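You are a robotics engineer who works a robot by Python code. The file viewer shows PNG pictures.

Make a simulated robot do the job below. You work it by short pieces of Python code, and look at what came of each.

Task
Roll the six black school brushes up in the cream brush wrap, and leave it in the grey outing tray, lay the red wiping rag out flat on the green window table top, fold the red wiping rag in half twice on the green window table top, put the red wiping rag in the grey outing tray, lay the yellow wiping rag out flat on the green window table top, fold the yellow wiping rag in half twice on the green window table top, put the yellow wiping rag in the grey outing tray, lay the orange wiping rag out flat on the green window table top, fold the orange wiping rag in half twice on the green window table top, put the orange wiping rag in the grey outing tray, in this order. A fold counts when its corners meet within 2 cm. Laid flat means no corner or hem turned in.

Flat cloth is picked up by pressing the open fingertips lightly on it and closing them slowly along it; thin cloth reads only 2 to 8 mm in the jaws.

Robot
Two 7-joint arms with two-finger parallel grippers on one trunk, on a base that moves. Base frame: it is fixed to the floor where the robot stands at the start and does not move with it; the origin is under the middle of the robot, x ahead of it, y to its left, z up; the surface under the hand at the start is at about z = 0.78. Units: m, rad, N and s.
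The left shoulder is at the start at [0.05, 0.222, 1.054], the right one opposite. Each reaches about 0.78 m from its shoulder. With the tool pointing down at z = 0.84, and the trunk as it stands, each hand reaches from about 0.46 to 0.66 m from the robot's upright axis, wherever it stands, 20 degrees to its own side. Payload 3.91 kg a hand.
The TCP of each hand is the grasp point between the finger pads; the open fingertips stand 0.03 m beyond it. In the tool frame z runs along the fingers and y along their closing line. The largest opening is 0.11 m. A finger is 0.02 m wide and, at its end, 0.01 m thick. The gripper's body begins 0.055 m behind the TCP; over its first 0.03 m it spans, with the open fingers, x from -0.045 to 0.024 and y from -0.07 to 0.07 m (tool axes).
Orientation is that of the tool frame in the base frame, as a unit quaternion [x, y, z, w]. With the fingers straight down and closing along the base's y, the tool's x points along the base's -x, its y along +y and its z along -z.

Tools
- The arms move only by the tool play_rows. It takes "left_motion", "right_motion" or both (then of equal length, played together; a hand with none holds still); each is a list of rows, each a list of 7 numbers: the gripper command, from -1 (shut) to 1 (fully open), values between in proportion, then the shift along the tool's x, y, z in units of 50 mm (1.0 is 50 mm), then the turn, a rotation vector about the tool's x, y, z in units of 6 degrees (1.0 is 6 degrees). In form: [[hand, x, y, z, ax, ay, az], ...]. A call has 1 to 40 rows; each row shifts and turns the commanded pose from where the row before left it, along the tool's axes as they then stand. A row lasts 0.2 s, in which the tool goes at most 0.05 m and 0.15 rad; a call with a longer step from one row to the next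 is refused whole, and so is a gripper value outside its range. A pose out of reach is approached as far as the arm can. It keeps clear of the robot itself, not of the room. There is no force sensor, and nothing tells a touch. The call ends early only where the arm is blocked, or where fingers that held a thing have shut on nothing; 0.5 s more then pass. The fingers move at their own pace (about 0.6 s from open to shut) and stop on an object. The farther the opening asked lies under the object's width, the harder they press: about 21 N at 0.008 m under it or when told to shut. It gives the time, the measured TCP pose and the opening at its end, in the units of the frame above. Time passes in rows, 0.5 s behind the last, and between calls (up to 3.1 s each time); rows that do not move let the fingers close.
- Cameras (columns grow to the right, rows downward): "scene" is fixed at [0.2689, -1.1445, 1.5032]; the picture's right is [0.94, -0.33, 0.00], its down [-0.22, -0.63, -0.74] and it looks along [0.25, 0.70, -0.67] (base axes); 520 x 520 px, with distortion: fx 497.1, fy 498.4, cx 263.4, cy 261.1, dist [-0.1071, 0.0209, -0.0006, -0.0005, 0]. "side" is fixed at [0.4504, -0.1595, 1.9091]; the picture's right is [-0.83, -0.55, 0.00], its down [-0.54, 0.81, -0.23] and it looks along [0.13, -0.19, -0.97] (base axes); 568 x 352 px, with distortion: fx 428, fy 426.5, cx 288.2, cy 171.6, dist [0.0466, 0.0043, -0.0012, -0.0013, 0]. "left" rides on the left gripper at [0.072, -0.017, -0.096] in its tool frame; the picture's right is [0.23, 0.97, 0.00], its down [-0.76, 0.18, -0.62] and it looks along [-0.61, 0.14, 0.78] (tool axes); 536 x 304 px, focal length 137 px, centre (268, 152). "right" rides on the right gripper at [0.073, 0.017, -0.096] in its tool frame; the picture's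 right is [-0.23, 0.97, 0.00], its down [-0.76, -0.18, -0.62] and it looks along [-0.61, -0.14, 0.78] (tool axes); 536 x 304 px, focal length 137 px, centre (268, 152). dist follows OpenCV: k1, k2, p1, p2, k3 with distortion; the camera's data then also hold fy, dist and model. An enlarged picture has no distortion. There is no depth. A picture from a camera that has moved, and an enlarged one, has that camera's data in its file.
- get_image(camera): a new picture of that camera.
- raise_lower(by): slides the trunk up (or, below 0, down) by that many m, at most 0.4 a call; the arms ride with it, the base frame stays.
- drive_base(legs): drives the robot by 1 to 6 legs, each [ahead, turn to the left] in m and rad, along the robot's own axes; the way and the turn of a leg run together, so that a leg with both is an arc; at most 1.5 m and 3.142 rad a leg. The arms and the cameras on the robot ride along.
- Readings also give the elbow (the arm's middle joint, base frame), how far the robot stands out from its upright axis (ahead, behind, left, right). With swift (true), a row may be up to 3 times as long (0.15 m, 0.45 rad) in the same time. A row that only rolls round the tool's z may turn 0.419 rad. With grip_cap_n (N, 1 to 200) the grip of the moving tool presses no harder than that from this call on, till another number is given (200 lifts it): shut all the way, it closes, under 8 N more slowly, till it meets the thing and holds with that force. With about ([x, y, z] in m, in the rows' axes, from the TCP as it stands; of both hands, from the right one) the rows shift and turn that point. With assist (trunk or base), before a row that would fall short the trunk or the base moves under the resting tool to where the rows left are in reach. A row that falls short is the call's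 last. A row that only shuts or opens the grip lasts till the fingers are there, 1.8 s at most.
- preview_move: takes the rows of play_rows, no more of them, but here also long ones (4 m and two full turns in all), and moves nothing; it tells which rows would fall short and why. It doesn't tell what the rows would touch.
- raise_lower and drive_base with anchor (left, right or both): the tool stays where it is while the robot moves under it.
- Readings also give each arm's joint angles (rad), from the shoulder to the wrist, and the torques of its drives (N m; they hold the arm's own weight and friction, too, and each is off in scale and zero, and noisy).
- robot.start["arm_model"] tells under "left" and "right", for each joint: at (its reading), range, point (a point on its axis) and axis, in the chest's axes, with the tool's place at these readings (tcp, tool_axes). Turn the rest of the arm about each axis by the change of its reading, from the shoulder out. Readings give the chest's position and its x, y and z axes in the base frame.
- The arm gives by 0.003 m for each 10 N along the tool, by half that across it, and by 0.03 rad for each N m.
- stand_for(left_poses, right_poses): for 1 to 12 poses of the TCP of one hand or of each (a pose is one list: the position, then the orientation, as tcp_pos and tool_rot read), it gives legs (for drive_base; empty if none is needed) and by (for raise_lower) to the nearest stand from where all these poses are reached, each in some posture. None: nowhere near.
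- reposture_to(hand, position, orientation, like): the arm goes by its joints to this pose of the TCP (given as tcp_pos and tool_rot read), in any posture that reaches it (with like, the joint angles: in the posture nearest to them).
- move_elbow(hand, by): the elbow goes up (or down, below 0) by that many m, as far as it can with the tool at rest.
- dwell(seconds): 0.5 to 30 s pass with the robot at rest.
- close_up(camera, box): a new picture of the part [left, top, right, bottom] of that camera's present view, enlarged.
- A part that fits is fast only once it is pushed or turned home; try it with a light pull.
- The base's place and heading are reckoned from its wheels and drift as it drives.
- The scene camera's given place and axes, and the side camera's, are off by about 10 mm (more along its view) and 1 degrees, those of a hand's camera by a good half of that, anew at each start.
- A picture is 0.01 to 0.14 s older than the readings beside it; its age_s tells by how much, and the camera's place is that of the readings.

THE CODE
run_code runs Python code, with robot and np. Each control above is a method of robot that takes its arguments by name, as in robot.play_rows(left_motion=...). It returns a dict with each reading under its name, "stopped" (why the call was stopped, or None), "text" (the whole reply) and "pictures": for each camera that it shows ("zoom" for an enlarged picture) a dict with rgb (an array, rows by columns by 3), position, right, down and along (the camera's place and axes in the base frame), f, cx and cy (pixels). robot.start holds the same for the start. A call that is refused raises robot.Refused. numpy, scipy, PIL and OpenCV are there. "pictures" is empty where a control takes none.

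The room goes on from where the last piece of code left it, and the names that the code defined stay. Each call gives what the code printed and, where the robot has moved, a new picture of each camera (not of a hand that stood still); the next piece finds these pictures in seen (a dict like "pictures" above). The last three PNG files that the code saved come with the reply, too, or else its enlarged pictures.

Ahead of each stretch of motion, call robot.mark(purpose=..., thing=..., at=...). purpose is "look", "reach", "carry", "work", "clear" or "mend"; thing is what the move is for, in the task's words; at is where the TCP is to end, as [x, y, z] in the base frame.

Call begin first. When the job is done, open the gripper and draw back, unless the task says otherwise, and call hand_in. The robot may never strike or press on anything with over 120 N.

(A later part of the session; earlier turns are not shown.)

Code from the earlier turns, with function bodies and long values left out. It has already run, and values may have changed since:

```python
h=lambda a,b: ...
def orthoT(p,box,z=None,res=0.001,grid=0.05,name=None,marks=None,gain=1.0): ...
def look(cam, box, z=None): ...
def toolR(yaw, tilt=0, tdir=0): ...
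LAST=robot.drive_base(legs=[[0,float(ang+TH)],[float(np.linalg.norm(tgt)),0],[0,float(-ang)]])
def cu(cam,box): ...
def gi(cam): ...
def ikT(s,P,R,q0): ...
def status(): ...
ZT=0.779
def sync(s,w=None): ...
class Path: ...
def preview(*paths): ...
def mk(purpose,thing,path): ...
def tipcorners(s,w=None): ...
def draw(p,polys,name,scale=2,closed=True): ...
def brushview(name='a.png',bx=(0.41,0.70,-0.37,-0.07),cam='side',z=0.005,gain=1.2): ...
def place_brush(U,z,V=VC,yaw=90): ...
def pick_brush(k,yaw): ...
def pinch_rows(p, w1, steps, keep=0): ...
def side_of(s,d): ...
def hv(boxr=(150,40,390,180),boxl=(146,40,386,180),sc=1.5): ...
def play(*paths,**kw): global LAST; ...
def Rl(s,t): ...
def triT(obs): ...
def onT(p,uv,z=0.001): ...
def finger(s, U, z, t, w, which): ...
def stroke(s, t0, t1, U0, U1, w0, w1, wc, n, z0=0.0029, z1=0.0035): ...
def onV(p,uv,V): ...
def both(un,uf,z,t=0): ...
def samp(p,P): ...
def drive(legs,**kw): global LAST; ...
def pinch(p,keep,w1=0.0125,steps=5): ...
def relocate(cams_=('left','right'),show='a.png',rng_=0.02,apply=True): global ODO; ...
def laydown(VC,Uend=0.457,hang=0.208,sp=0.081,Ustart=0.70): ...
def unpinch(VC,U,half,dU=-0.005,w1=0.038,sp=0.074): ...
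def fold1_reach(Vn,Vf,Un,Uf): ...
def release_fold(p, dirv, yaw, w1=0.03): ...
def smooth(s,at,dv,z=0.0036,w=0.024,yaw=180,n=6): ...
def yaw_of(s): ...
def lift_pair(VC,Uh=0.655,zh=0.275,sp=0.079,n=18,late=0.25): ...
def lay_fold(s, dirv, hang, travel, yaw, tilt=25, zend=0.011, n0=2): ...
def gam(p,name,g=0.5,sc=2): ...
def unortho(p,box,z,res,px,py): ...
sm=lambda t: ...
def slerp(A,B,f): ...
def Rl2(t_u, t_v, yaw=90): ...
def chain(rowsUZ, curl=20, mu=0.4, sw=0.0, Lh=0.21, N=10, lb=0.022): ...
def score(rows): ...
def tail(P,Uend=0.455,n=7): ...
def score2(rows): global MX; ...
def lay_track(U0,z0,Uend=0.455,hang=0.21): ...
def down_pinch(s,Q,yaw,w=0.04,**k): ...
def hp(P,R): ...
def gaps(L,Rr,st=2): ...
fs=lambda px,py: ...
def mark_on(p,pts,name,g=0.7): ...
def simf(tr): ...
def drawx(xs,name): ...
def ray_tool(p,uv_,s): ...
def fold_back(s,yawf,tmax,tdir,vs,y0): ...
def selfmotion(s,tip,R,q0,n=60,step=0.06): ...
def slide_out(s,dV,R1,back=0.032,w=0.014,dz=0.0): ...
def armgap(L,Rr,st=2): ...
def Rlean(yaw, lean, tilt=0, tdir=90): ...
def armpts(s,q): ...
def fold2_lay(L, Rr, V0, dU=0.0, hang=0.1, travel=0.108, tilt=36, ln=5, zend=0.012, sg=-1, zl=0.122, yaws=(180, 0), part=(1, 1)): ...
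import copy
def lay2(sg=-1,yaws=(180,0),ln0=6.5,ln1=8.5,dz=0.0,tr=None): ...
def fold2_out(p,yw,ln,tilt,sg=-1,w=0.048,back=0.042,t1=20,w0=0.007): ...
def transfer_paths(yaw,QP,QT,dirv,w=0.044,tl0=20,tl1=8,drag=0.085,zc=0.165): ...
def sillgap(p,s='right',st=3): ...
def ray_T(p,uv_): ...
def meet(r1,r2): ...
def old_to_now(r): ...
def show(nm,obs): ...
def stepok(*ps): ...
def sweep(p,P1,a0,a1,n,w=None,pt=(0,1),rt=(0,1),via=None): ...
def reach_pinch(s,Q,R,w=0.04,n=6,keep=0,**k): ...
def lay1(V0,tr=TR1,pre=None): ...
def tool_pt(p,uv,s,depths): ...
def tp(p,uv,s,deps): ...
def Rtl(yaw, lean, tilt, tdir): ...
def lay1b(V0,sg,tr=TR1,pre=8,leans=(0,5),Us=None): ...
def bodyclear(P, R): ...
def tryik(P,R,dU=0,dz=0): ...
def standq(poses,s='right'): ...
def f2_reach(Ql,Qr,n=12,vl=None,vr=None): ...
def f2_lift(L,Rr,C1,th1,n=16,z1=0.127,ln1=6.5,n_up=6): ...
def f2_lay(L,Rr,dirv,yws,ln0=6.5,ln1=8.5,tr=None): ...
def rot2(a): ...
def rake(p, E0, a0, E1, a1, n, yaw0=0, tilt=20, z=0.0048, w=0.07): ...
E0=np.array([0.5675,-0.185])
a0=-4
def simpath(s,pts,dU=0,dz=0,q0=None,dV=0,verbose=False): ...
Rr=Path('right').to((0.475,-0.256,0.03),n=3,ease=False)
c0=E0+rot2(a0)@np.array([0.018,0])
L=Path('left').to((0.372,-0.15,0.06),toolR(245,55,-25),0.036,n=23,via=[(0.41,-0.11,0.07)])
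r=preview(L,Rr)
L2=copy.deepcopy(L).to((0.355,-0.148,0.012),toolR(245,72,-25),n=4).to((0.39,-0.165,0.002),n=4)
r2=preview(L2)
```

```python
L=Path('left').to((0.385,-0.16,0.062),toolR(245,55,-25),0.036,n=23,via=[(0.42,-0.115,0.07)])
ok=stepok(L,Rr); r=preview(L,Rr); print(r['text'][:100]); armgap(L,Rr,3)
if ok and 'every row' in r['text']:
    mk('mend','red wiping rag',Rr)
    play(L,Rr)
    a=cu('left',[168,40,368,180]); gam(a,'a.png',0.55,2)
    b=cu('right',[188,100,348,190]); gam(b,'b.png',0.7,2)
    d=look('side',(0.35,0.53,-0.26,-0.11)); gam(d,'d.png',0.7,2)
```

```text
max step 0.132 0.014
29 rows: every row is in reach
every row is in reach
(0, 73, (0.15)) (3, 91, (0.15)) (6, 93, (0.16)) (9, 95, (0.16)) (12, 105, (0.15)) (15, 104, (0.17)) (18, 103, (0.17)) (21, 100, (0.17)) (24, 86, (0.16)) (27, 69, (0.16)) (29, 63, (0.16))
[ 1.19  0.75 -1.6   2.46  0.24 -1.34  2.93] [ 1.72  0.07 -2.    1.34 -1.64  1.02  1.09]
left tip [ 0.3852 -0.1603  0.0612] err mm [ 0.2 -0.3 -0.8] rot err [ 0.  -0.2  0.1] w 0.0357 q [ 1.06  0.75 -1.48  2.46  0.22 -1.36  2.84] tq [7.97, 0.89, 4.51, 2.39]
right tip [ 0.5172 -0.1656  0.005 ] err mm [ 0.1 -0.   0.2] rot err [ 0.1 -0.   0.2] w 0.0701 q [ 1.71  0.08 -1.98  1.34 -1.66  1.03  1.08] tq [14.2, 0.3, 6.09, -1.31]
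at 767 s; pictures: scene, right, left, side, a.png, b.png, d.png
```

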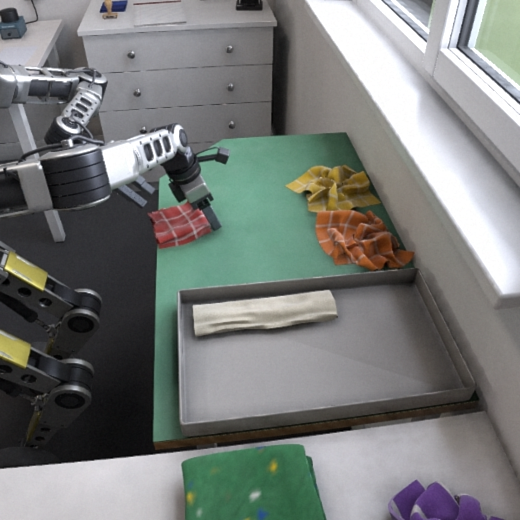

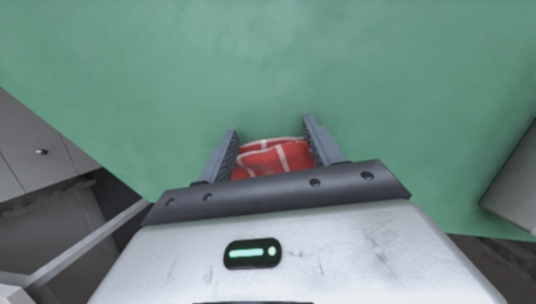

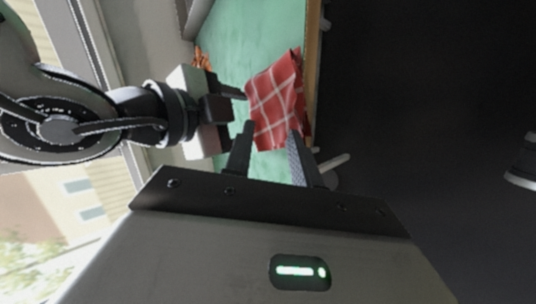

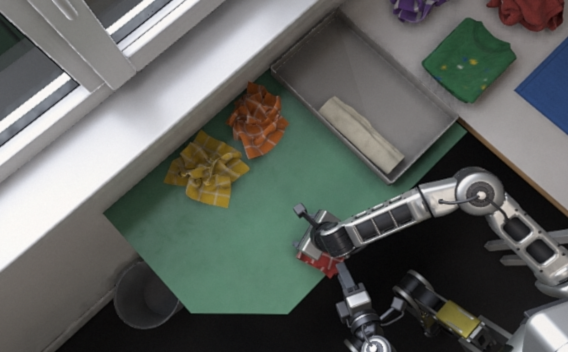

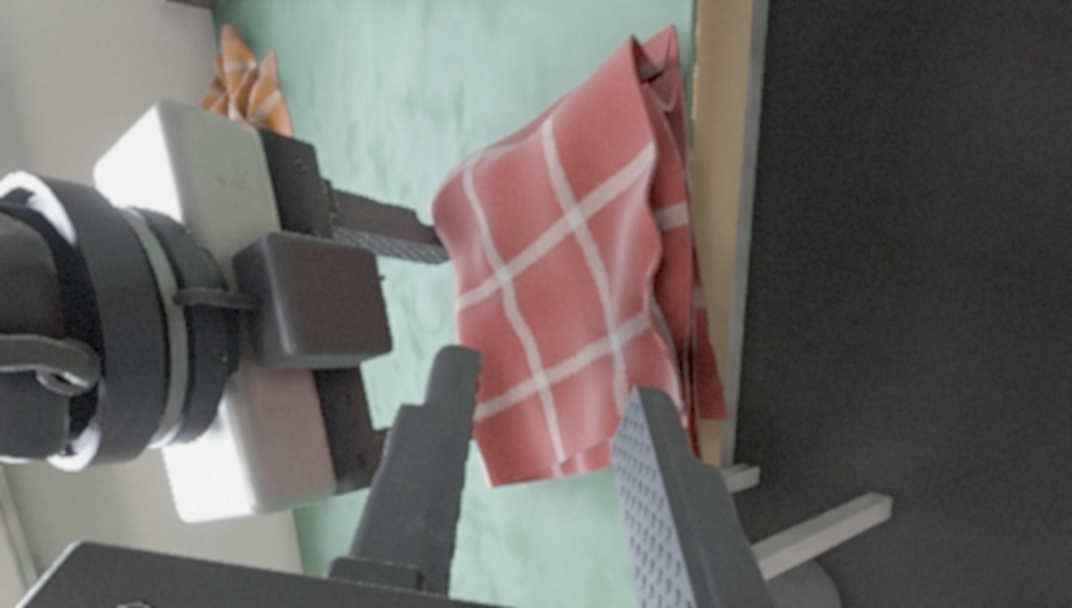

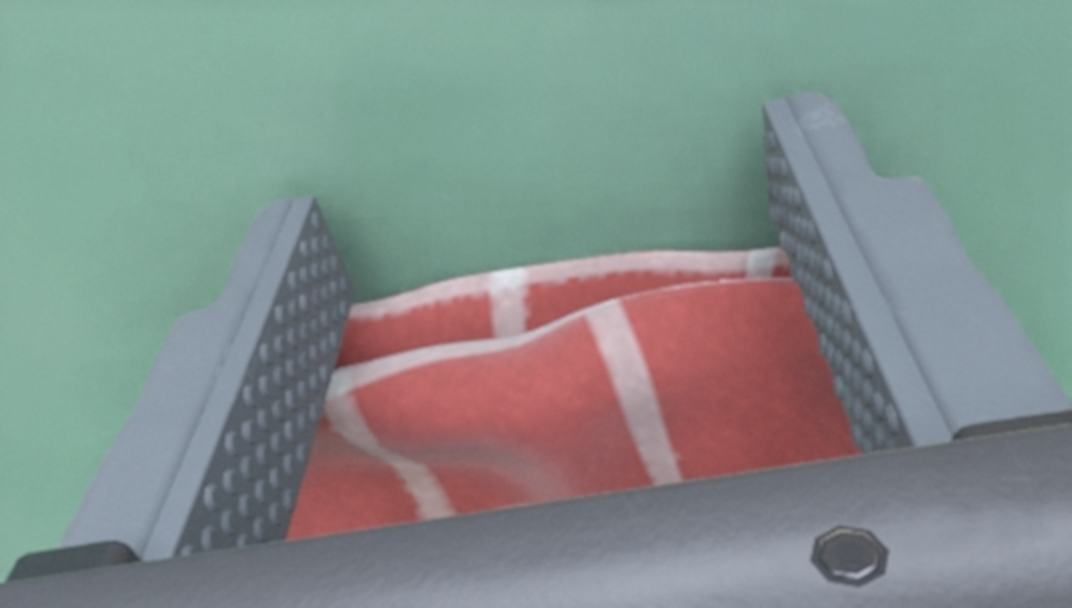

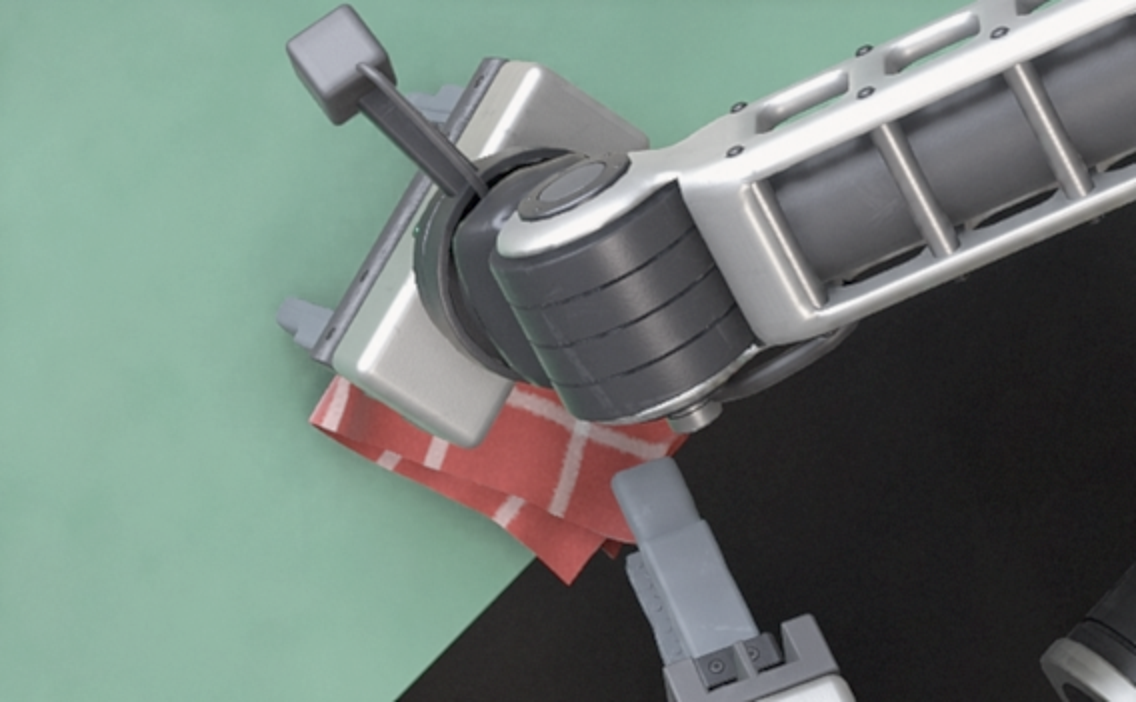

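```python
c=look('scene',(0.36,0.46,-0.22,-0.12)); gam(c,'c.png',0.7,2)
print('c2',triT([(a,h(726,418)),(d,h(614,557))]))
print('c4',onT(d,h(569,584),0.003),'lip',onT(a,h(675,25),0.001))
print('edge',onT(d,h(533,561),0.0),onT(d,h(400,695),0.0),onT(a,h(696,30),0),onT(a,h(692,200),0))
orthoT(d,(0.35,0.51,-0.24,-0.08),z=ZT+0.003,res=0.0002,grid=0.01,name='e.png')
```

```text
c2 (array([ 0.3782, -0.1467, -0.0029]), array([0.0001, 0.0001]))
c4 [ 0.3829 -0.1289  0.003 ] lip [ 0.4018 -0.2541  0.001 ]
edge [ 0.3963 -0.1257  0.    ] [ 0.3962 -0.063   0.    ] [ 0.3952 -0.2512  0.    ] [ 0.3935 -0.2092  0.    ]
at 767 s; pictures: c.png, e.png
```

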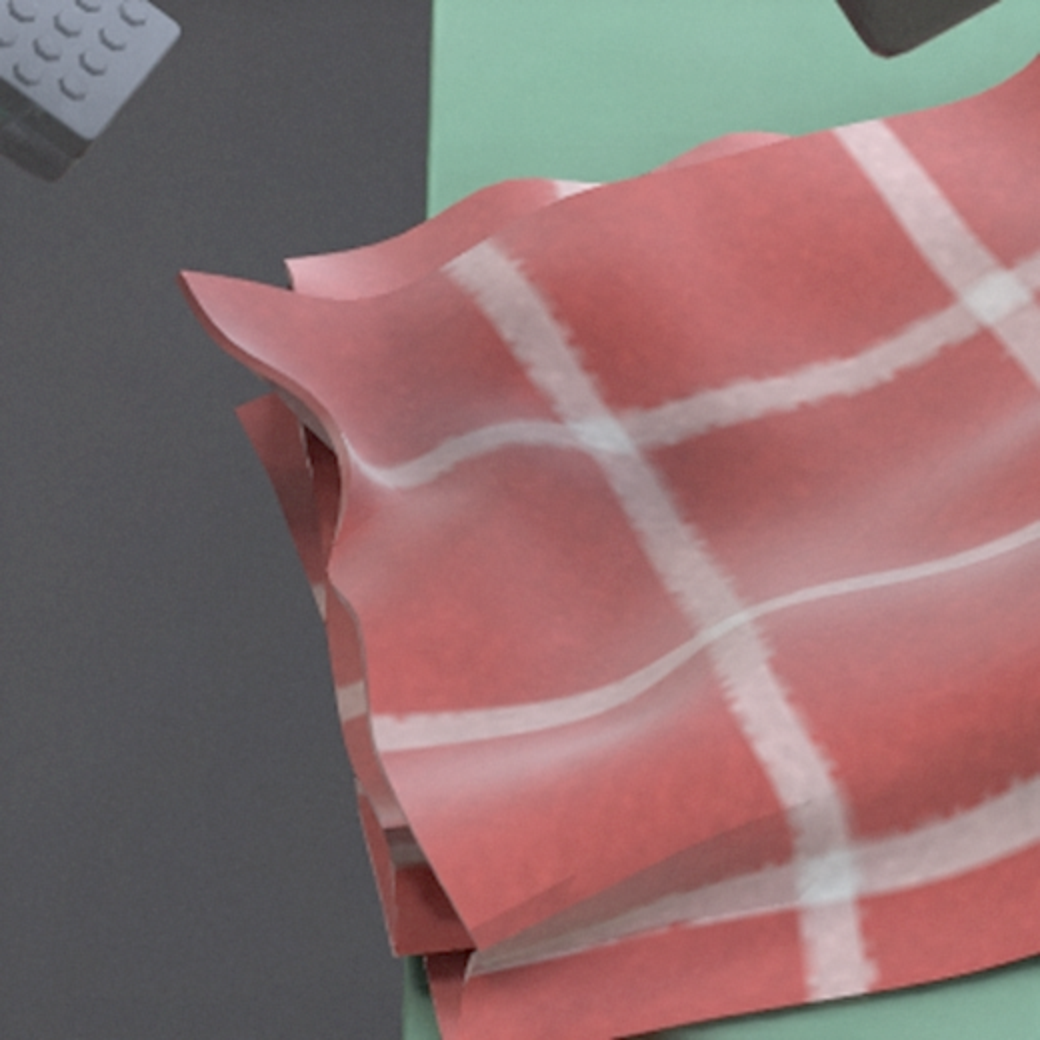

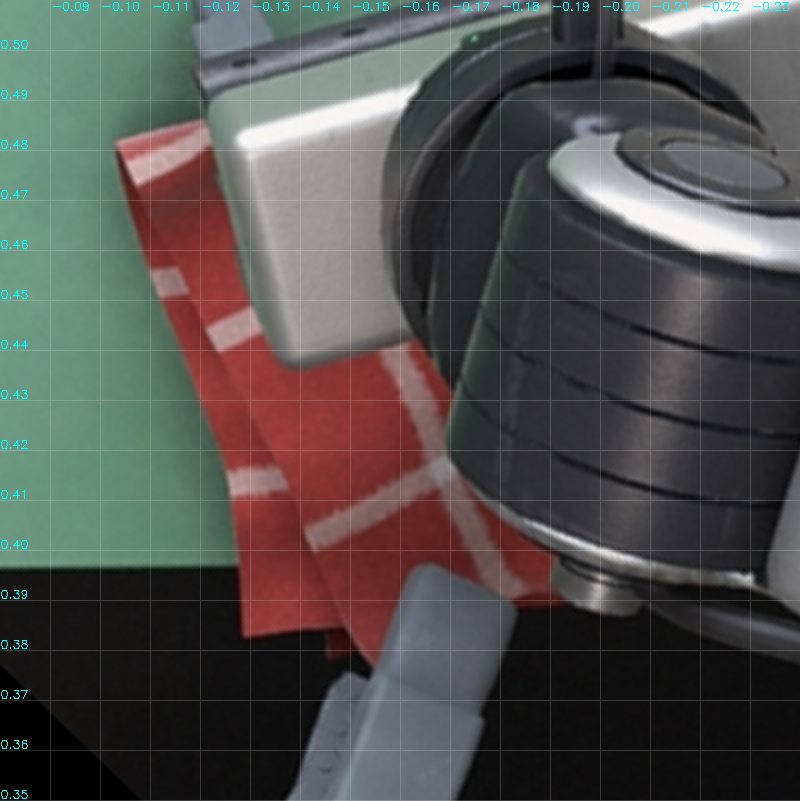

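```python
Rr=Path('right'); rake(Rr,(0.508,-0.168),15,(0.4947,-0.163),20,4)
Rr.to((0.512,-0.157,0.02),n=2,ease=False).to((0.418,-0.163,0.045),toolR(15,3.5,-75),0.088,n=10,via=[(0.505,-0.158,0.048),(0.47,-0.16,0.055)])
L=Path('left').wait(4).to((0.352,-0.147,0.012),toolR(243,72,-27),0.042,n=10,via=[(0.352,-0.147,0.045)])
ok=stepok(L,Rr); r=preview(L,Rr); print(r['text'][:300]); armgap(L,Rr,2)
print([ (x[0].round(3).tolist()) for x in L.pts[4:15]])
```

```text
max step 0.037 0.013
16 rows: every row is in reach
every row is in reach
(0, 63, (0.16)) (2, 59, (0.16)) (4, 56, (0.16)) (6, 67, (0.15), 'X') (8, 81, (0.14), 'X') (10, 92, (0.12), 'X') (12, 89, (0.11)) (14, 80, (0.1)) (16, 71, (0.1))
[ 0.53  0.9  -1.48  2.42 -0.61 -1.04  2.96] [ 1.79  0.02 -1.88  1.4  -1.32  1.37  1.06]
[[0.385, -0.16, 0.062], [0.382, -0.159, 0.06], [0.377, -0.157, 0.058], [0.372, -0.155, 0.054], [0.366, -0.153, 0.049], [0.361, -0.151, 0.042], [0.357, -0.149, 0.035], [0.354, -0.148, 0.028], [0.353, -0.147, 0.021], [0.352, -0.147, 0.016], [0.352, -0.147, 0.012]]
at 767 s; pictures: scene, side
```

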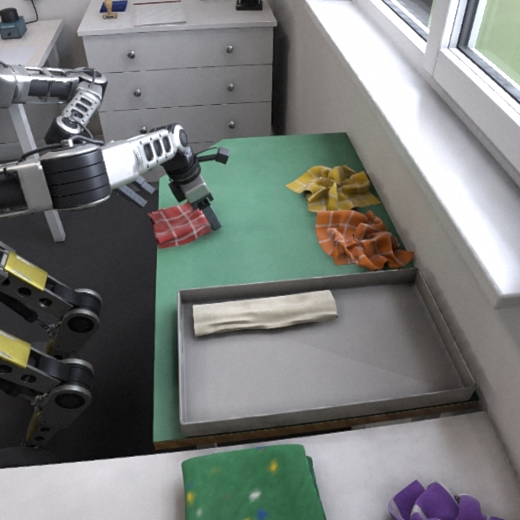

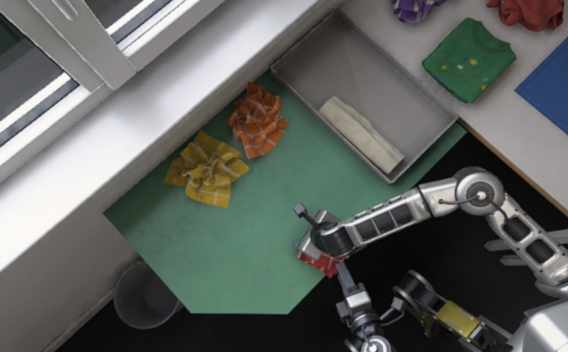

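```python
status()
print(len(L.pts),len(Rr.pts))
for a,b in zip(L.pts,Rr.pts): print(np.round(a[0],3),round(a[2],3),'|',np.round(b[0],3),round(b[2],3))
```

```text
left tcp [ 0.3629 -0.15    0.8574] tip [ 0.3852 -0.1603  0.8402] z [ 0.74 -0.34 -0.57] yaw -114.9 w 0.0357 q [ 1.06  0.75 -1.48  2.46  0.22 -1.36  2.84] tq [7.97, 0.89, 4.51, 2.39, -0.96, 0.29, -0.11] elb z 0.94
right tcp [ 0.5073 -0.1683  0.8122] tip [ 0.5172 -0.1656  0.784 ] z [ 0.33  0.09 -0.94] yaw 15.2 w 0.0701 q [ 1.71  0.08 -1.98  1.34 -1.66  1.03  1.08] tq [14.2, 0.3, 6.09, -1.31, -0.26, -0.15, 0.05] elb z 1.086
t 766.7 stopped None chest [-0.0195 -0.2101  1.0514]
17 17
[ 0.385 -0.16   0.062] 0.036 | [ 0.517 -0.166  0.005] 0.07
[ 0.385 -0.16   0.062] 0.036 | [ 0.514 -0.164  0.005] 0.07
[ 0.385 -0.16   0.062] 0.036 | [ 0.51  -0.163  0.005] 0.07
[ 0.385 -0.16   0.062] 0.036 | [ 0.506 -0.161  0.005] 0.07
[ 0.385 -0.16   0.062] 0.036 | [ 0.504 -0.16   0.005] 0.07
[ 0.382 -0.159  0.06 ] 0.037 | [ 0.508 -0.158  0.012] 0.07
[ 0.377 -0.157  0.058] 0.037 | [ 0.512 -0.157  0.02 ] 0.07
[ 0.372 -0.155  0.054] 0.038 | [ 0.51  -0.157  0.026] 0.072
[ 0.366 -0.153  0.049] 0.038 | [ 0.505 -0.158  0.034] 0.074
[ 0.361 -0.151  0.042] 0.039 | [ 0.497 -0.158  0.041] 0.075
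[ 0.357 -0.149  0.035] 0.04 | [ 0.485 -0.159  0.046] 0.077
[ 0.354 -0.148  0.028] 0.04 | [ 0.471 -0.16   0.049] 0.079
[ 0.353 -0.147  0.021] 0.041 | [ 0.457 -0.161  0.049] 0.081
[ 0.352 -0.147  0.016] 0.041 | [ 0.444 -0.161  0.049] 0.083
[ 0.352 -0.147  0.012] 0.042 | [ 0.433 -0.162  0.047] 0.084
[ 0.352 -0.147  0.012] 0.042 | [ 0.424 -0.163  0.046] 0.086
[ 0.352 -0.147  0.012] 0.042 | [ 0.418 -0.163  0.045] 0.088
at 767 s; pictures: none, as the robot has not moved
```

```python
pl=gi('left'); pr=gi('right'); ps=gi('side')
gam(pl,'a.png',0.7,2); gam(pr,'b.png',0.7,2)
p=look('side',(0.30,0.60,-0.36,-0.02))
gam(p,'c.png',0.7,1)
```

```text
at 767 s; pictures: a.png, b.png, c.png
```

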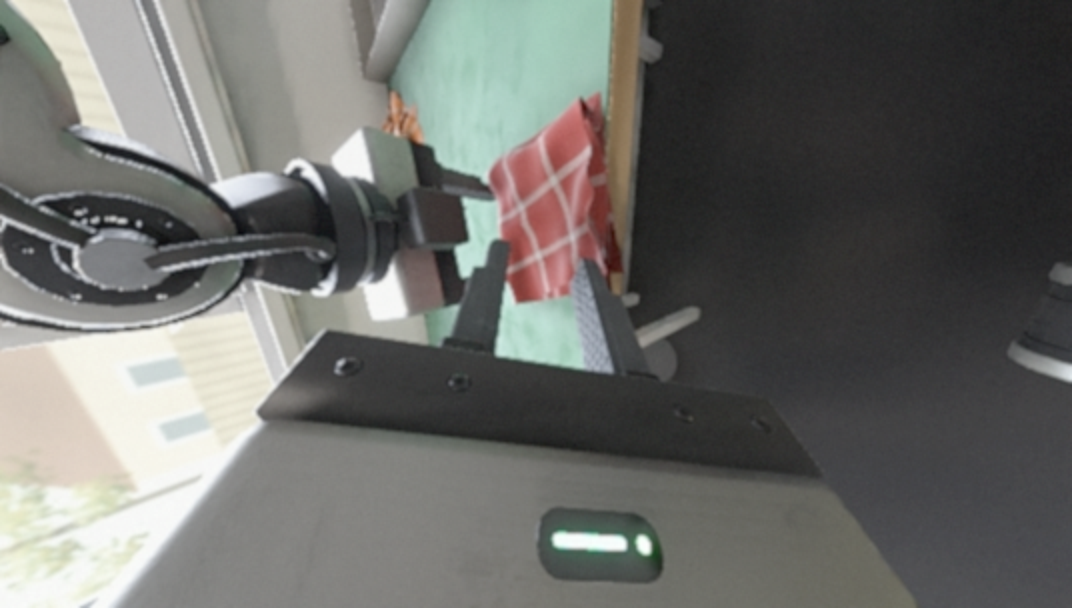

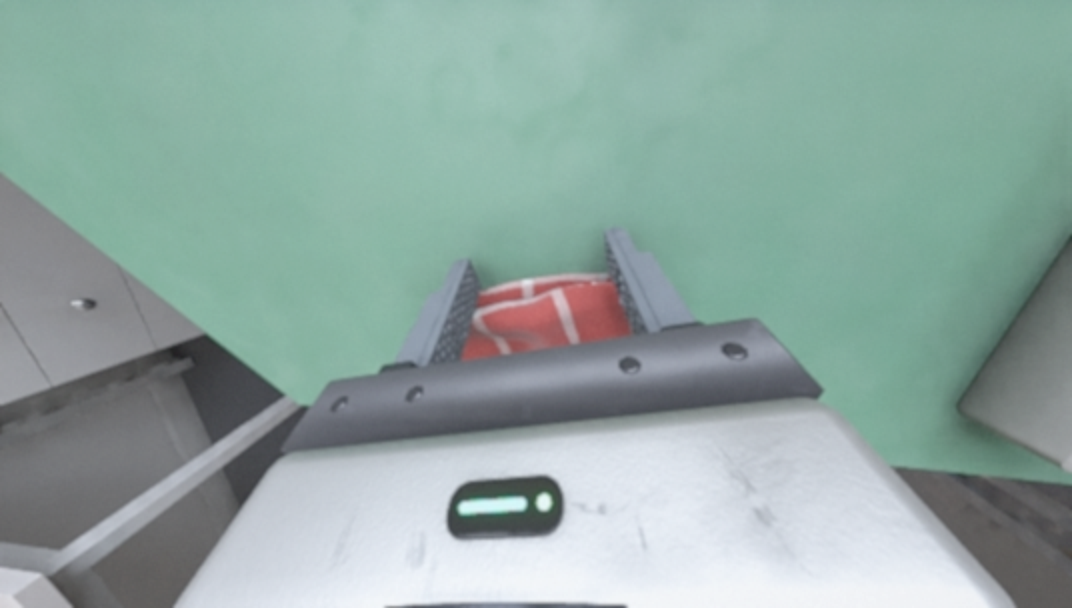

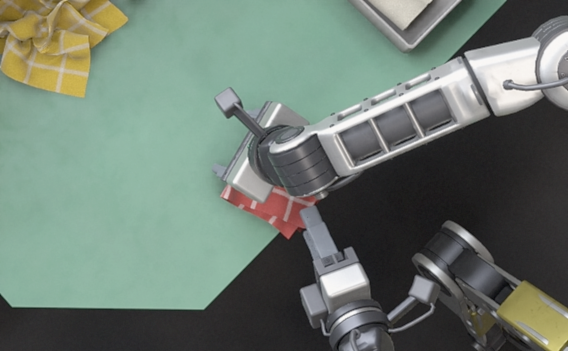

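```python
sync('left')
L=Path('left').wait(1)
L.to(np.array([0.342,-0.142,0.012]),toolR(243,72,-27),0.042,n=14,via=[np.array([0.345,-0.143,0.055])])
while len(L.pts)<len(Rr.pts): L.wait(1)
for a in L.pts: print(np.round(a[0],3))
r=preview(L,Rr); print(r['text'][:300]); print(armgap(L,Rr,1))
```

```text
[ 0.385 -0.16   0.061]
[ 0.385 -0.16   0.061]
[ 0.383 -0.159  0.061]
[ 0.379 -0.158  0.06 ]
[ 0.375 -0.156  0.059]
[ 0.37  -0.154  0.057]
[ 0.365 -0.151  0.054]
[ 0.359 -0.149  0.051]
[ 0.355 -0.147  0.046]
[ 0.35  -0.145  0.041]
[ 0.347 -0.144  0.035]
[ 0.345 -0.143  0.029]
[ 0.344 -0.143  0.024]
[ 0.343 -0.142  0.019]
[ 0.342 -0.142  0.015]
[ 0.342 -0.142  0.012]
[ 0.342 -0.142  0.012]
16 rows: left hand would fall short: row 5, 6, 7 (row 5: joint 4 at its end (1 is at the shoulder); short by 0.003 m and 0.0 rad; another posture of the arm reaches the last pose; with assist the robot looks for a place from which the rows are in reach)
left hand would fall short: row 5, 6, 7 (row 5: joint 4 at its end (1 is at the shoulder); short by 0.003 m and 0.0 rad; another posture of the arm reaches the last pose; with assist the robot looks for a place from which the rows are in reach)
(0, 63, (0.16)) (1, 61, (0.16)) (2, 63, (0.16), 'X') (3, 65, (0.16), 'X') (4, 65, (0.15), 'X') (5, 68, (0.15), 'X') (6, 75, (0.14), 'X') (7, 83, (0.14), 'X') (8, 93, (0.13), 'X') (9, 99, (0.12), 'X') (10, 101, (0.12), 'X') (11, 99, (0.11), 'X') (12, 95, (0.11), 'X') (13, 91, (0.11), 'X') (14, 87, (0.1)) (15, 84, (0.1)) (16, 81, (0.1))
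[ 0.47  0.92 -1.45  2.44 -0.64 -1.03  2.95] [ 1.79  0.02 -1.88  1.4  -1.32  1.37  1.06]
(array([ 0.4699,  0.9195, -1.4523,  2.4413, -0.6427, -1.0284,  2.9518]), array([ 1.7917,  0.0236, -1.8813,  1.3976, -1.3229,  1.3703,  1.0598]))
at 767 s; pictures: scene, side
```

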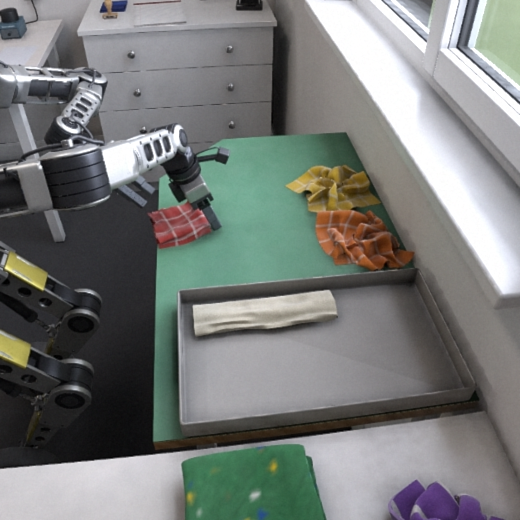

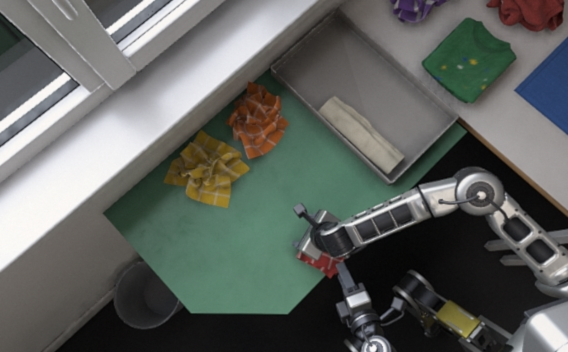

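```python
sync('left')
L=Path('left')
L.to(np.array([0.343,-0.143,0.012]),toolR(243,73,-27),0.042,n=16,via=[np.array([0.348,-0.146,0.052])],rt=(0,0.7))
while len(L.pts)<len(Rr.pts): L.wait(1)
r=preview(L,Rr); print(r['text'][:300]); print(armgap(L,Rr,1))
```

```text
16 rows: left hand would fall short: row 6 (row 6: joint 4 at its end (1 is at the shoulder); short by 0.007 m and 0.035 rad; another posture of the arm reaches the last pose; with assist the robot looks for a place from which the rows are in reach)
left hand would fall short: row 6 (row 6: joint 4 at its end (1 is at the shoulder); short by 0.007 m and 0.035 rad; another posture of the arm reaches the last pose; with assist the robot looks for a place from which the rows are in reach)
(0, 63, (0.16)) (1, 66, (0.16), 'X') (2, 67, (0.16), 'X') (3, 70, (0.15), 'X') (4, 69, (0.15), 'X') (5, 74, (0.14), 'X') (6, 83, (0.14), 'X') (7, 93, (0.13), 'X') (8, 103, (0.13), 'X') (9, 110, (0.12), 'X') (10, 111, (0.12), 'X') (11, 110, (0.12), 'X') (12, 102, (0.11)) (13, 94, (0.11)) (14, 88, (0.1)) (15, 83, (0.1)) (16, 81, (0.1))
[ 0.45  0.91 -1.44  2.43 -0.67 -1.02  2.96] [ 1.79  0.02 -1.88  1.4  -1.32  1.37  1.06]
(array([ 0.4516,  0.9148, -1.442 ,  2.43  , -0.6733, -1.0152,  2.962 ]), array([ 1.7917,  0.0236, -1.8813,  1.3976, -1.3229,  1.3703,  1.0598]))
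at 767 s; pictures: scene, side
```

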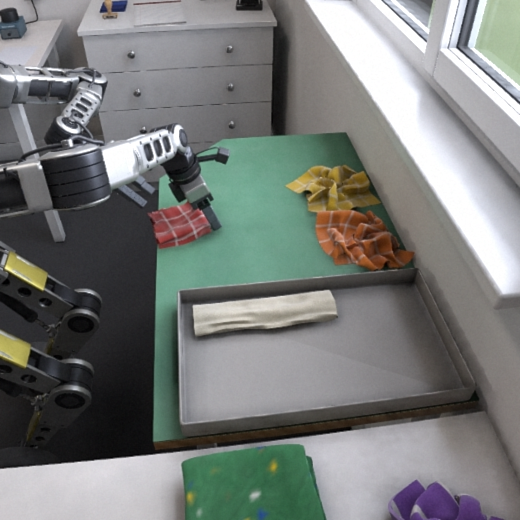

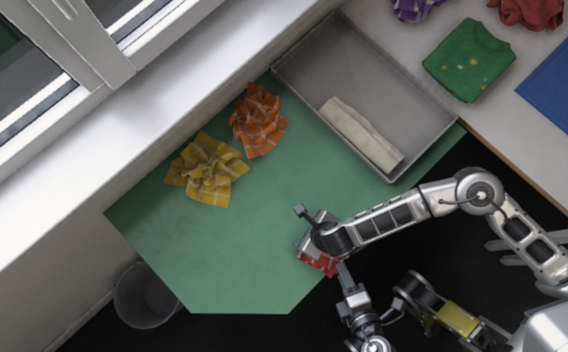

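```python
best=None
for end,ang,via in [((0.348,-0.146,0.012),(245,72,-25),(0.357,-0.152,0.040)),((0.346,-0.146,0.012),(248,70,-22),(0.355,-0.153,0.040)),((0.345,-0.148,0.012),(250,70,-20),(0.352,-0.156,0.042))]:
    L=Path('left')
    L.to(np.array(end),toolR(*ang),0.042,n=14,via=[np.array(via)])
    while len(L.pts)<len(Rr.pts): L.wait(1)
    r=robot.preview_move(left_motion=L.rows()) if hasattr(L,'rows') and callable(L.rows) else preview(L,Rr)
    print(end,ang,r['text'][:160])
print([m for m in dir(L) if not m.startswith('_')])
```

```text
16 rows: every row is in reach
(0.348, -0.146, 0.012) (245, 72, -25) every row is in reach
16 rows: every row is in reach
(0.346, -0.146, 0.012) (248, 70, -22) every row is in reach
16 rows: every row is in reach
(0.345, -0.148, 0.012) (250, 70, -20) every row is in reach
['add', 'end', 'grip', 'pts', 's', 'to', 'wait']
at 767 s; pictures: scene, side
```

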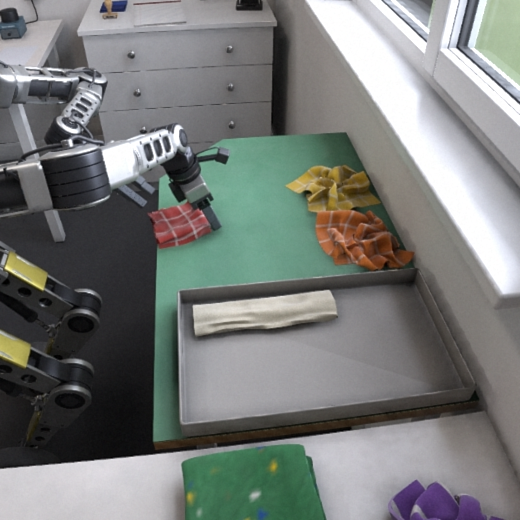

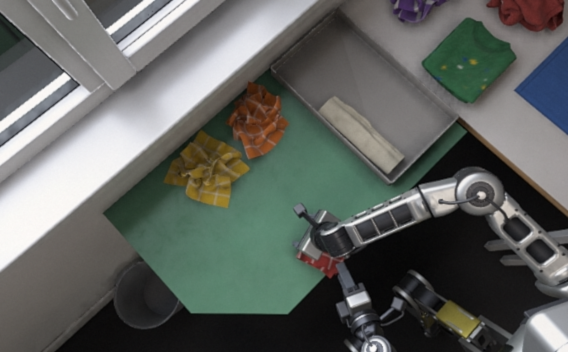

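```python
L=Path('left')
L.to(np.array((0.344,-0.145,0.012)),toolR(248,70,-22),0.042,n=14,via=[np.array((0.352,-0.152,0.040))])
while len(L.pts)<len(Rr.pts): L.wait(1)
r=preview(L,Rr); print(armgap(L,Rr,2))
if 'every row' in r['text']:
    mk('mend','red wiping rag',Rr); play(L,Rr)
    pl=gi('left'); pr=gi('right')
    gam(pl,'a.png',0.7,2); gam(pr,'b.png',0.7,2)
    p=cu('left',[170,60,370,220]); gam(p,'c.png',0.7,1)
```

```text
16 rows: every row is in reach
(0, 63, (0.16)) (2, 67, (0.16), 'X') (4, 68, (0.15), 'X') (6, 82, (0.14), 'X') (8, 101, (0.12), 'X') (10, 107, (0.12), 'X') (12, 98, (0.11)) (14, 88, (0.1)) (16, 79, (0.1))
[ 0.57  0.83 -1.55  2.45 -0.6  -1.23  2.96] [ 1.79  0.02 -1.88  1.4  -1.32  1.37  1.06]
(array([ 0.5692,  0.8335, -1.5514,  2.4468, -0.598 , -1.228 ,  2.962 ]), array([ 1.7917,  0.0236, -1.8813,  1.3976, -1.3229,  1.3703,  1.0598]))
left tip [ 0.3436 -0.1447  0.012 ] err mm [-0.4  0.3 -0. ] rot err [ 0.2  0.1 -0.3] w 0.0418 q [ 0.27  0.8  -1.24  2.45 -0.58 -1.1   2.76] tq [4.07, 2.48, 2.43, 5.19]
right tip [ 0.4183 -0.1619  0.0454] err mm [0.3 1.1 0.4] rot err [-0.1  0.1 -0.1] w 0.0865 q [ 1.79  0.02 -1.88  1.39 -1.32  1.38  1.06] tq [13.29, 1.05, 6.06, -1.24]
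at 770 s; pictures: scene, right, left, side, a.png, b.png, c.png
```

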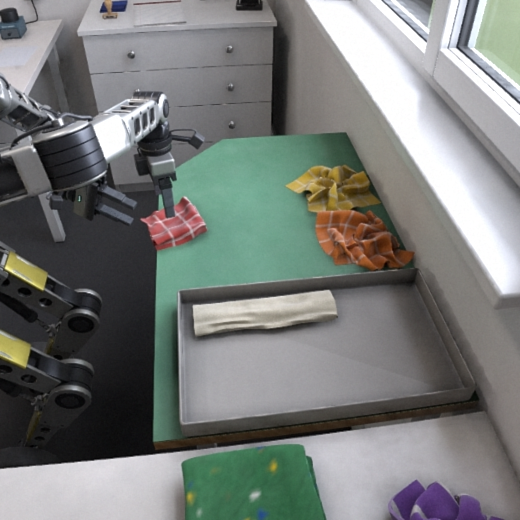

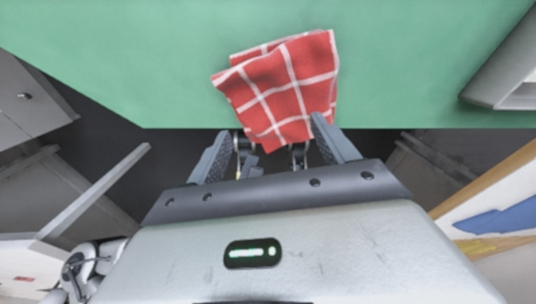

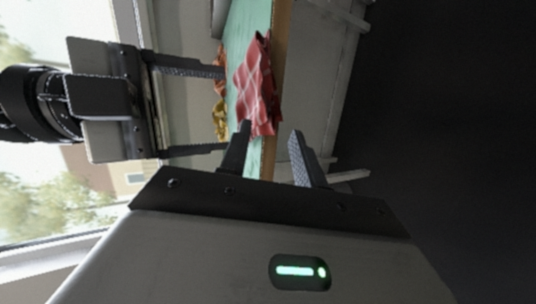

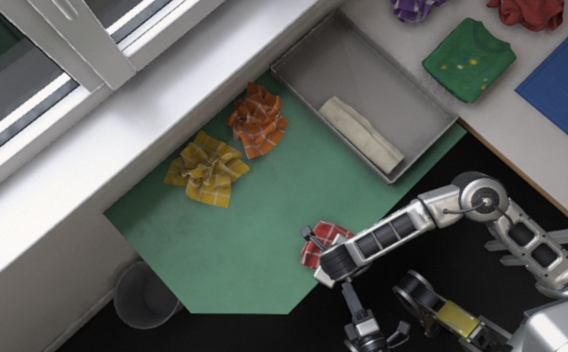

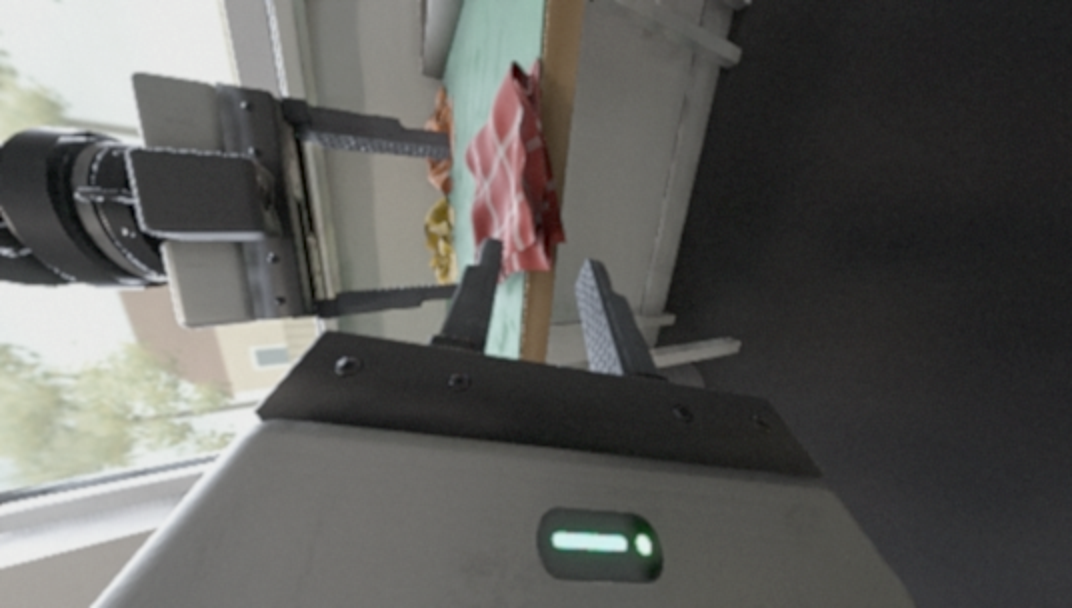

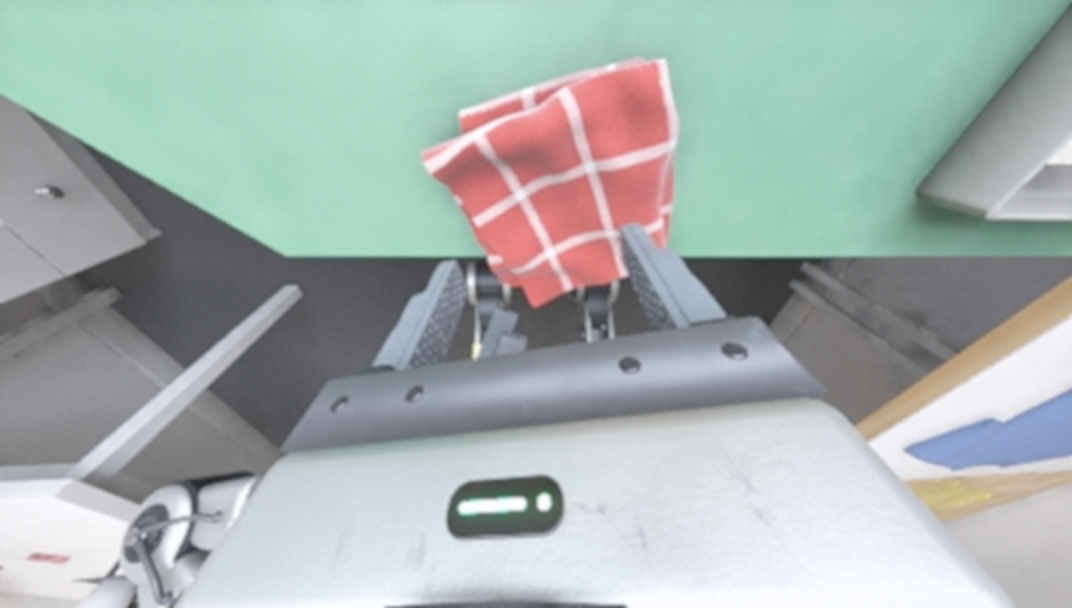

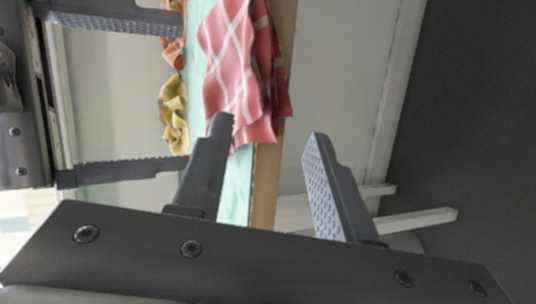

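```python
pa=cu('left',[225,70,315,160]); gam(pa,'a.png',0.6,2)
pb=cu('right',[215,100,335,180]); gam(pb,'b.png',0.9,2)
pc=cu('scene',[125,180,215,270]); gam(pc,'c.png',0.8,2)
print(pa['rgb'].shape,pb['rgb'].shape,pc['rgb'].shape)
```

```text
(304, 536, 3) (304, 536, 3) (520, 520, 3)
at 770 s; pictures: a.png, b.png, c.png
```

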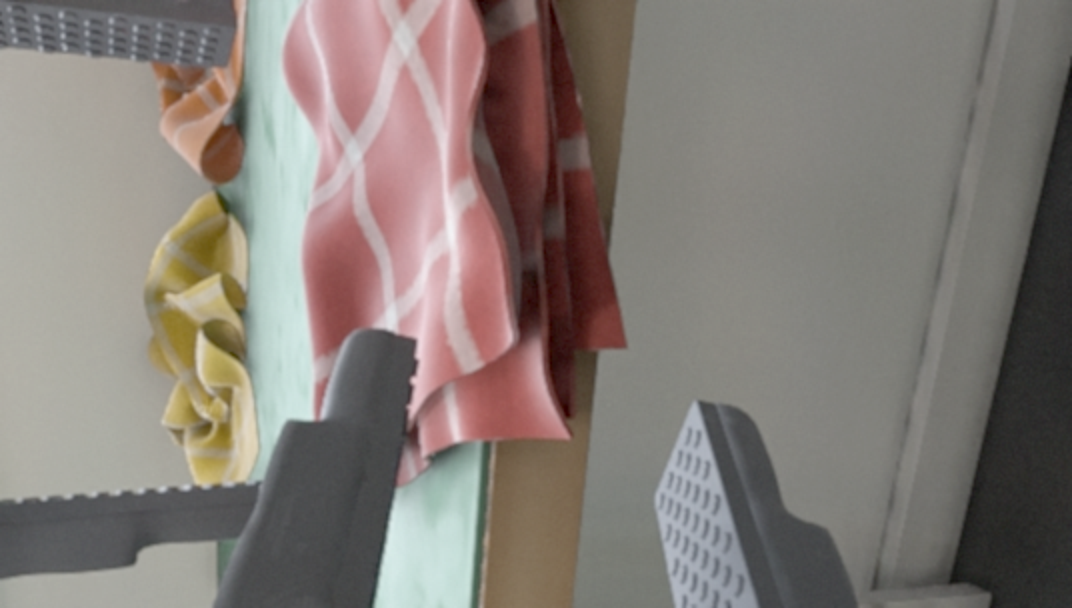

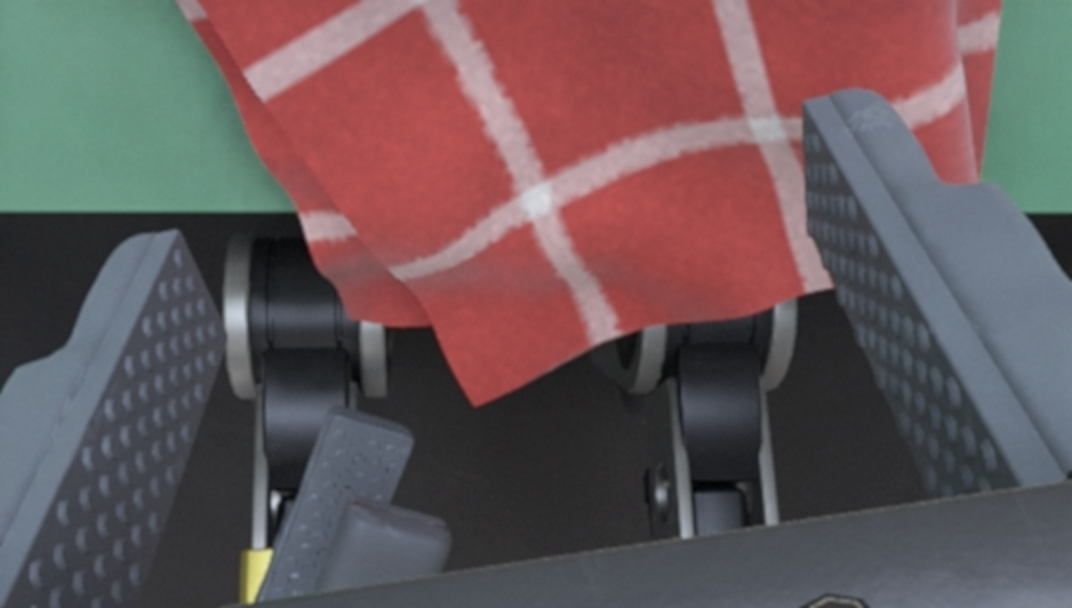

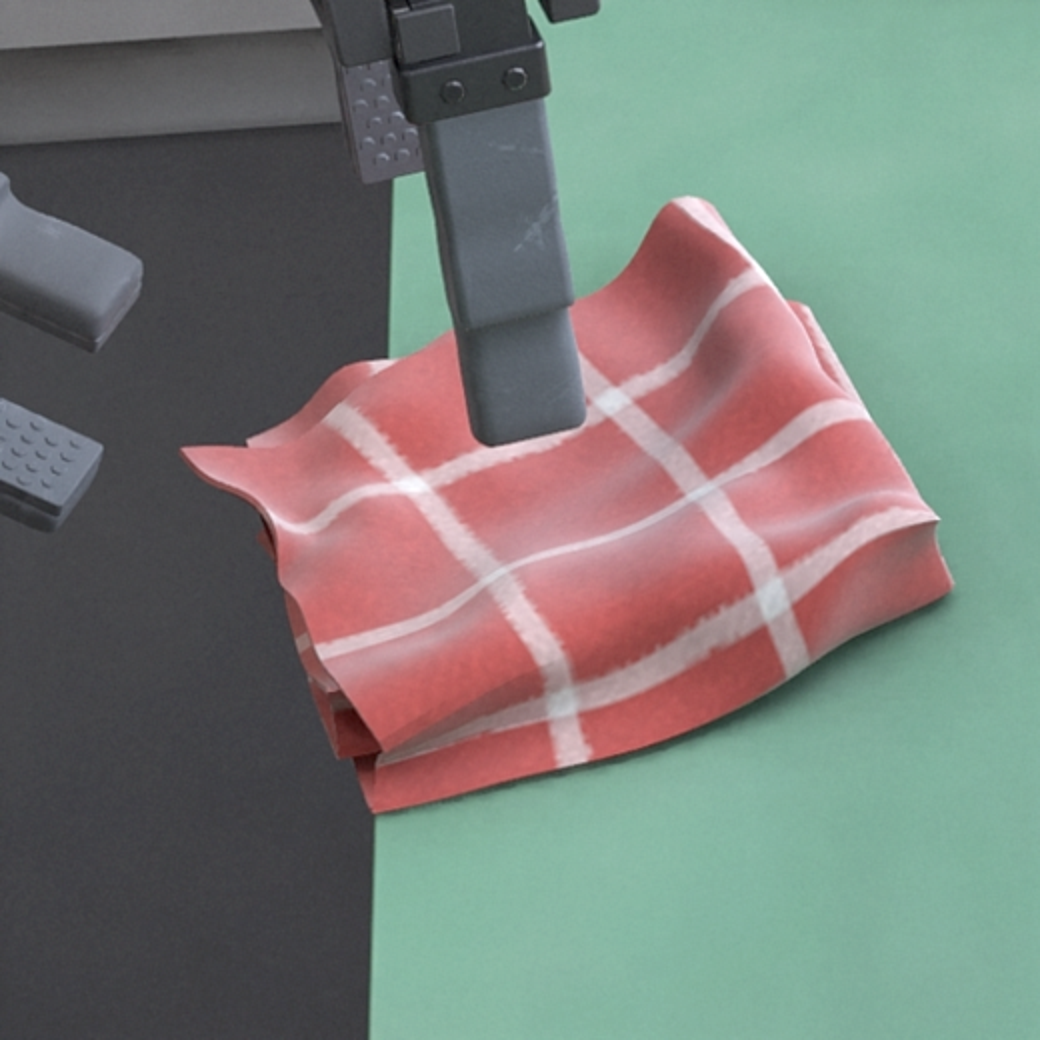

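```python
print('c3',triT([(pa,h(517,343)),(pb,h(476,406))]), triT([(pa,h(517,343)),(pc,h(180,449))]), triT([(pb,h(476,406)),(pc,h(180,449))]))
print('c4',triT([(pa,h(571,438)),(pb,h(350,320))]), triT([(pa,h(571,438)),(pc,h(247,441))]))
for z in (-0.004,0,0.004,0.008,0.012):
    print(z,'c2',onT(pa,h(627,348),z),'c1',onT(pa,h(572,416),z),'c4',onT(pa,h(571,438),z), onT(pb,h(350,320),z))
for U in (0.355,0.36,0.365,0.37,0.375):
    out=[]
    for uv in [(627,348),(572,416),(571,438),(517,343)]:
        o,d=ray_T(pa,h(*uv)); t=(U-o[0])/d[0]; out.append(np.round(o+t*d,4))
    print(U,out)
orthoT(pr,(0.33,0.53,-0.29,-0.08),z=0.008,res=0.0003,grid=0.02,name='a.png')
```

```text
c3 (array([ 0.3577, -0.1584,  0.0109]), array([0.0044, 0.0044])) (array([ 0.3599, -0.1545,  0.0087]), array([0.0012, 0.0012])) (array([ 0.3607, -0.1627,  0.0137]), array([0.0003, 0.0003]))
c4 (array([ 0.3675, -0.1363, -0.0067]), array([0.0005, 0.0005])) (array([ 0.3692, -0.1353, -0.0074]), array([0.0002, 0.0002]))
-0.004 c2 [ 0.346  -0.1552 -0.004 ] c1 [ 0.363  -0.1408 -0.004 ] c4 [ 0.3625 -0.1368 -0.004 ] [ 0.3694 -0.1369 -0.004 ]
0 c2 [ 0.3392 -0.1558  0.    ] c1 [ 0.3553 -0.1421  0.    ] c4 [ 0.3548 -0.1383  0.    ] [ 0.372  -0.1372  0.    ]
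0.004 c2 [ 0.3324 -0.1564  0.004 ] c1 [ 0.3477 -0.1435  0.004 ] c4 [ 0.3472 -0.1398  0.004 ] [ 0.3747 -0.1375  0.004 ]
0.008 c2 [ 0.3255 -0.157   0.008 ] c1 [ 0.34   -0.1448  0.008 ] c4 [ 0.3396 -0.1414  0.008 ] [ 0.3774 -0.1378  0.008 ]
0.012 c2 [ 0.3187 -0.1576  0.012 ] c1 [ 0.3323 -0.1461  0.012 ] c4 [ 0.3319 -0.1429  0.012 ] [ 0.38   -0.1381  0.012 ]
0.355 [array([ 0.355 , -0.1544, -0.0093]), array([ 0.355 , -0.1422,  0.0002]), array([ 0.355 , -0.1383, -0.0001]), array([ 0.355 , -0.1542,  0.0119])]
0.36 [array([ 0.36  , -0.1539, -0.0122]), array([ 0.36  , -0.1413, -0.0024]), array([ 0.36  , -0.1373, -0.0027]), array([ 0.36  , -0.1538,  0.0097])]
0.365 [array([ 0.365 , -0.1535, -0.0152]), array([ 0.365 , -0.1404, -0.005 ]), array([ 0.365 , -0.1363, -0.0053]), array([ 0.365 , -0.1533,  0.0075])]
0.37 [array([ 0.37  , -0.153 , -0.0181]), array([ 0.37  , -0.1396, -0.0077]), array([ 0.37  , -0.1353, -0.0079]), array([ 0.37  , -0.1529,  0.0053])]
0.375 [array([ 0.375 , -0.1526, -0.021 ]), array([ 0.375 , -0.1387, -0.0103]), array([ 0.375 , -0.1342, -0.0106]), array([ 0.375 , -0.1524,  0.0031])]
at 770 s; pictures: a.png
```

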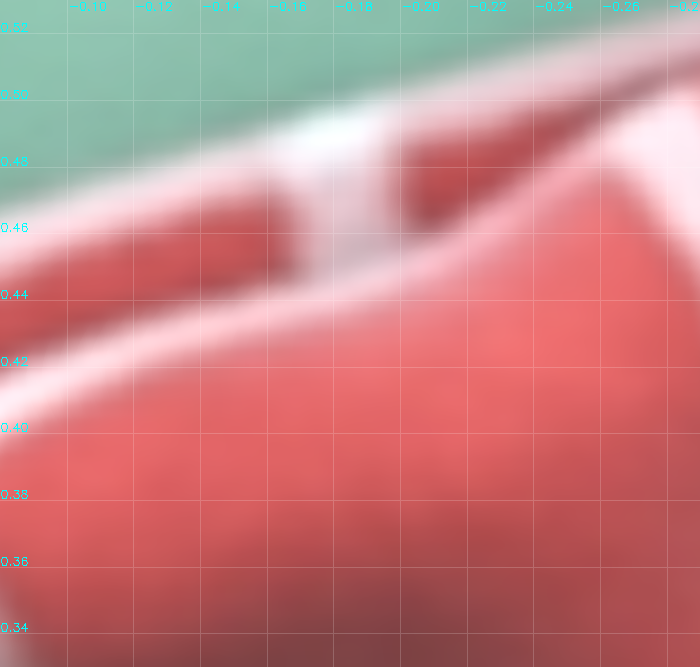

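```python
pa2=cu('left',[235,20,295,70]); gam(pa2,'a.png',0.5,2)
pa3=cu('left',[225,50,305,110]); gam(pa3,'b.png',0.5,2)
pc2=cu('scene',[140,222,175,257]); gam(pc2,'c.png',0.6,2)
```

```text
at 770 s; pictures: a.png, b.png, c.png
```

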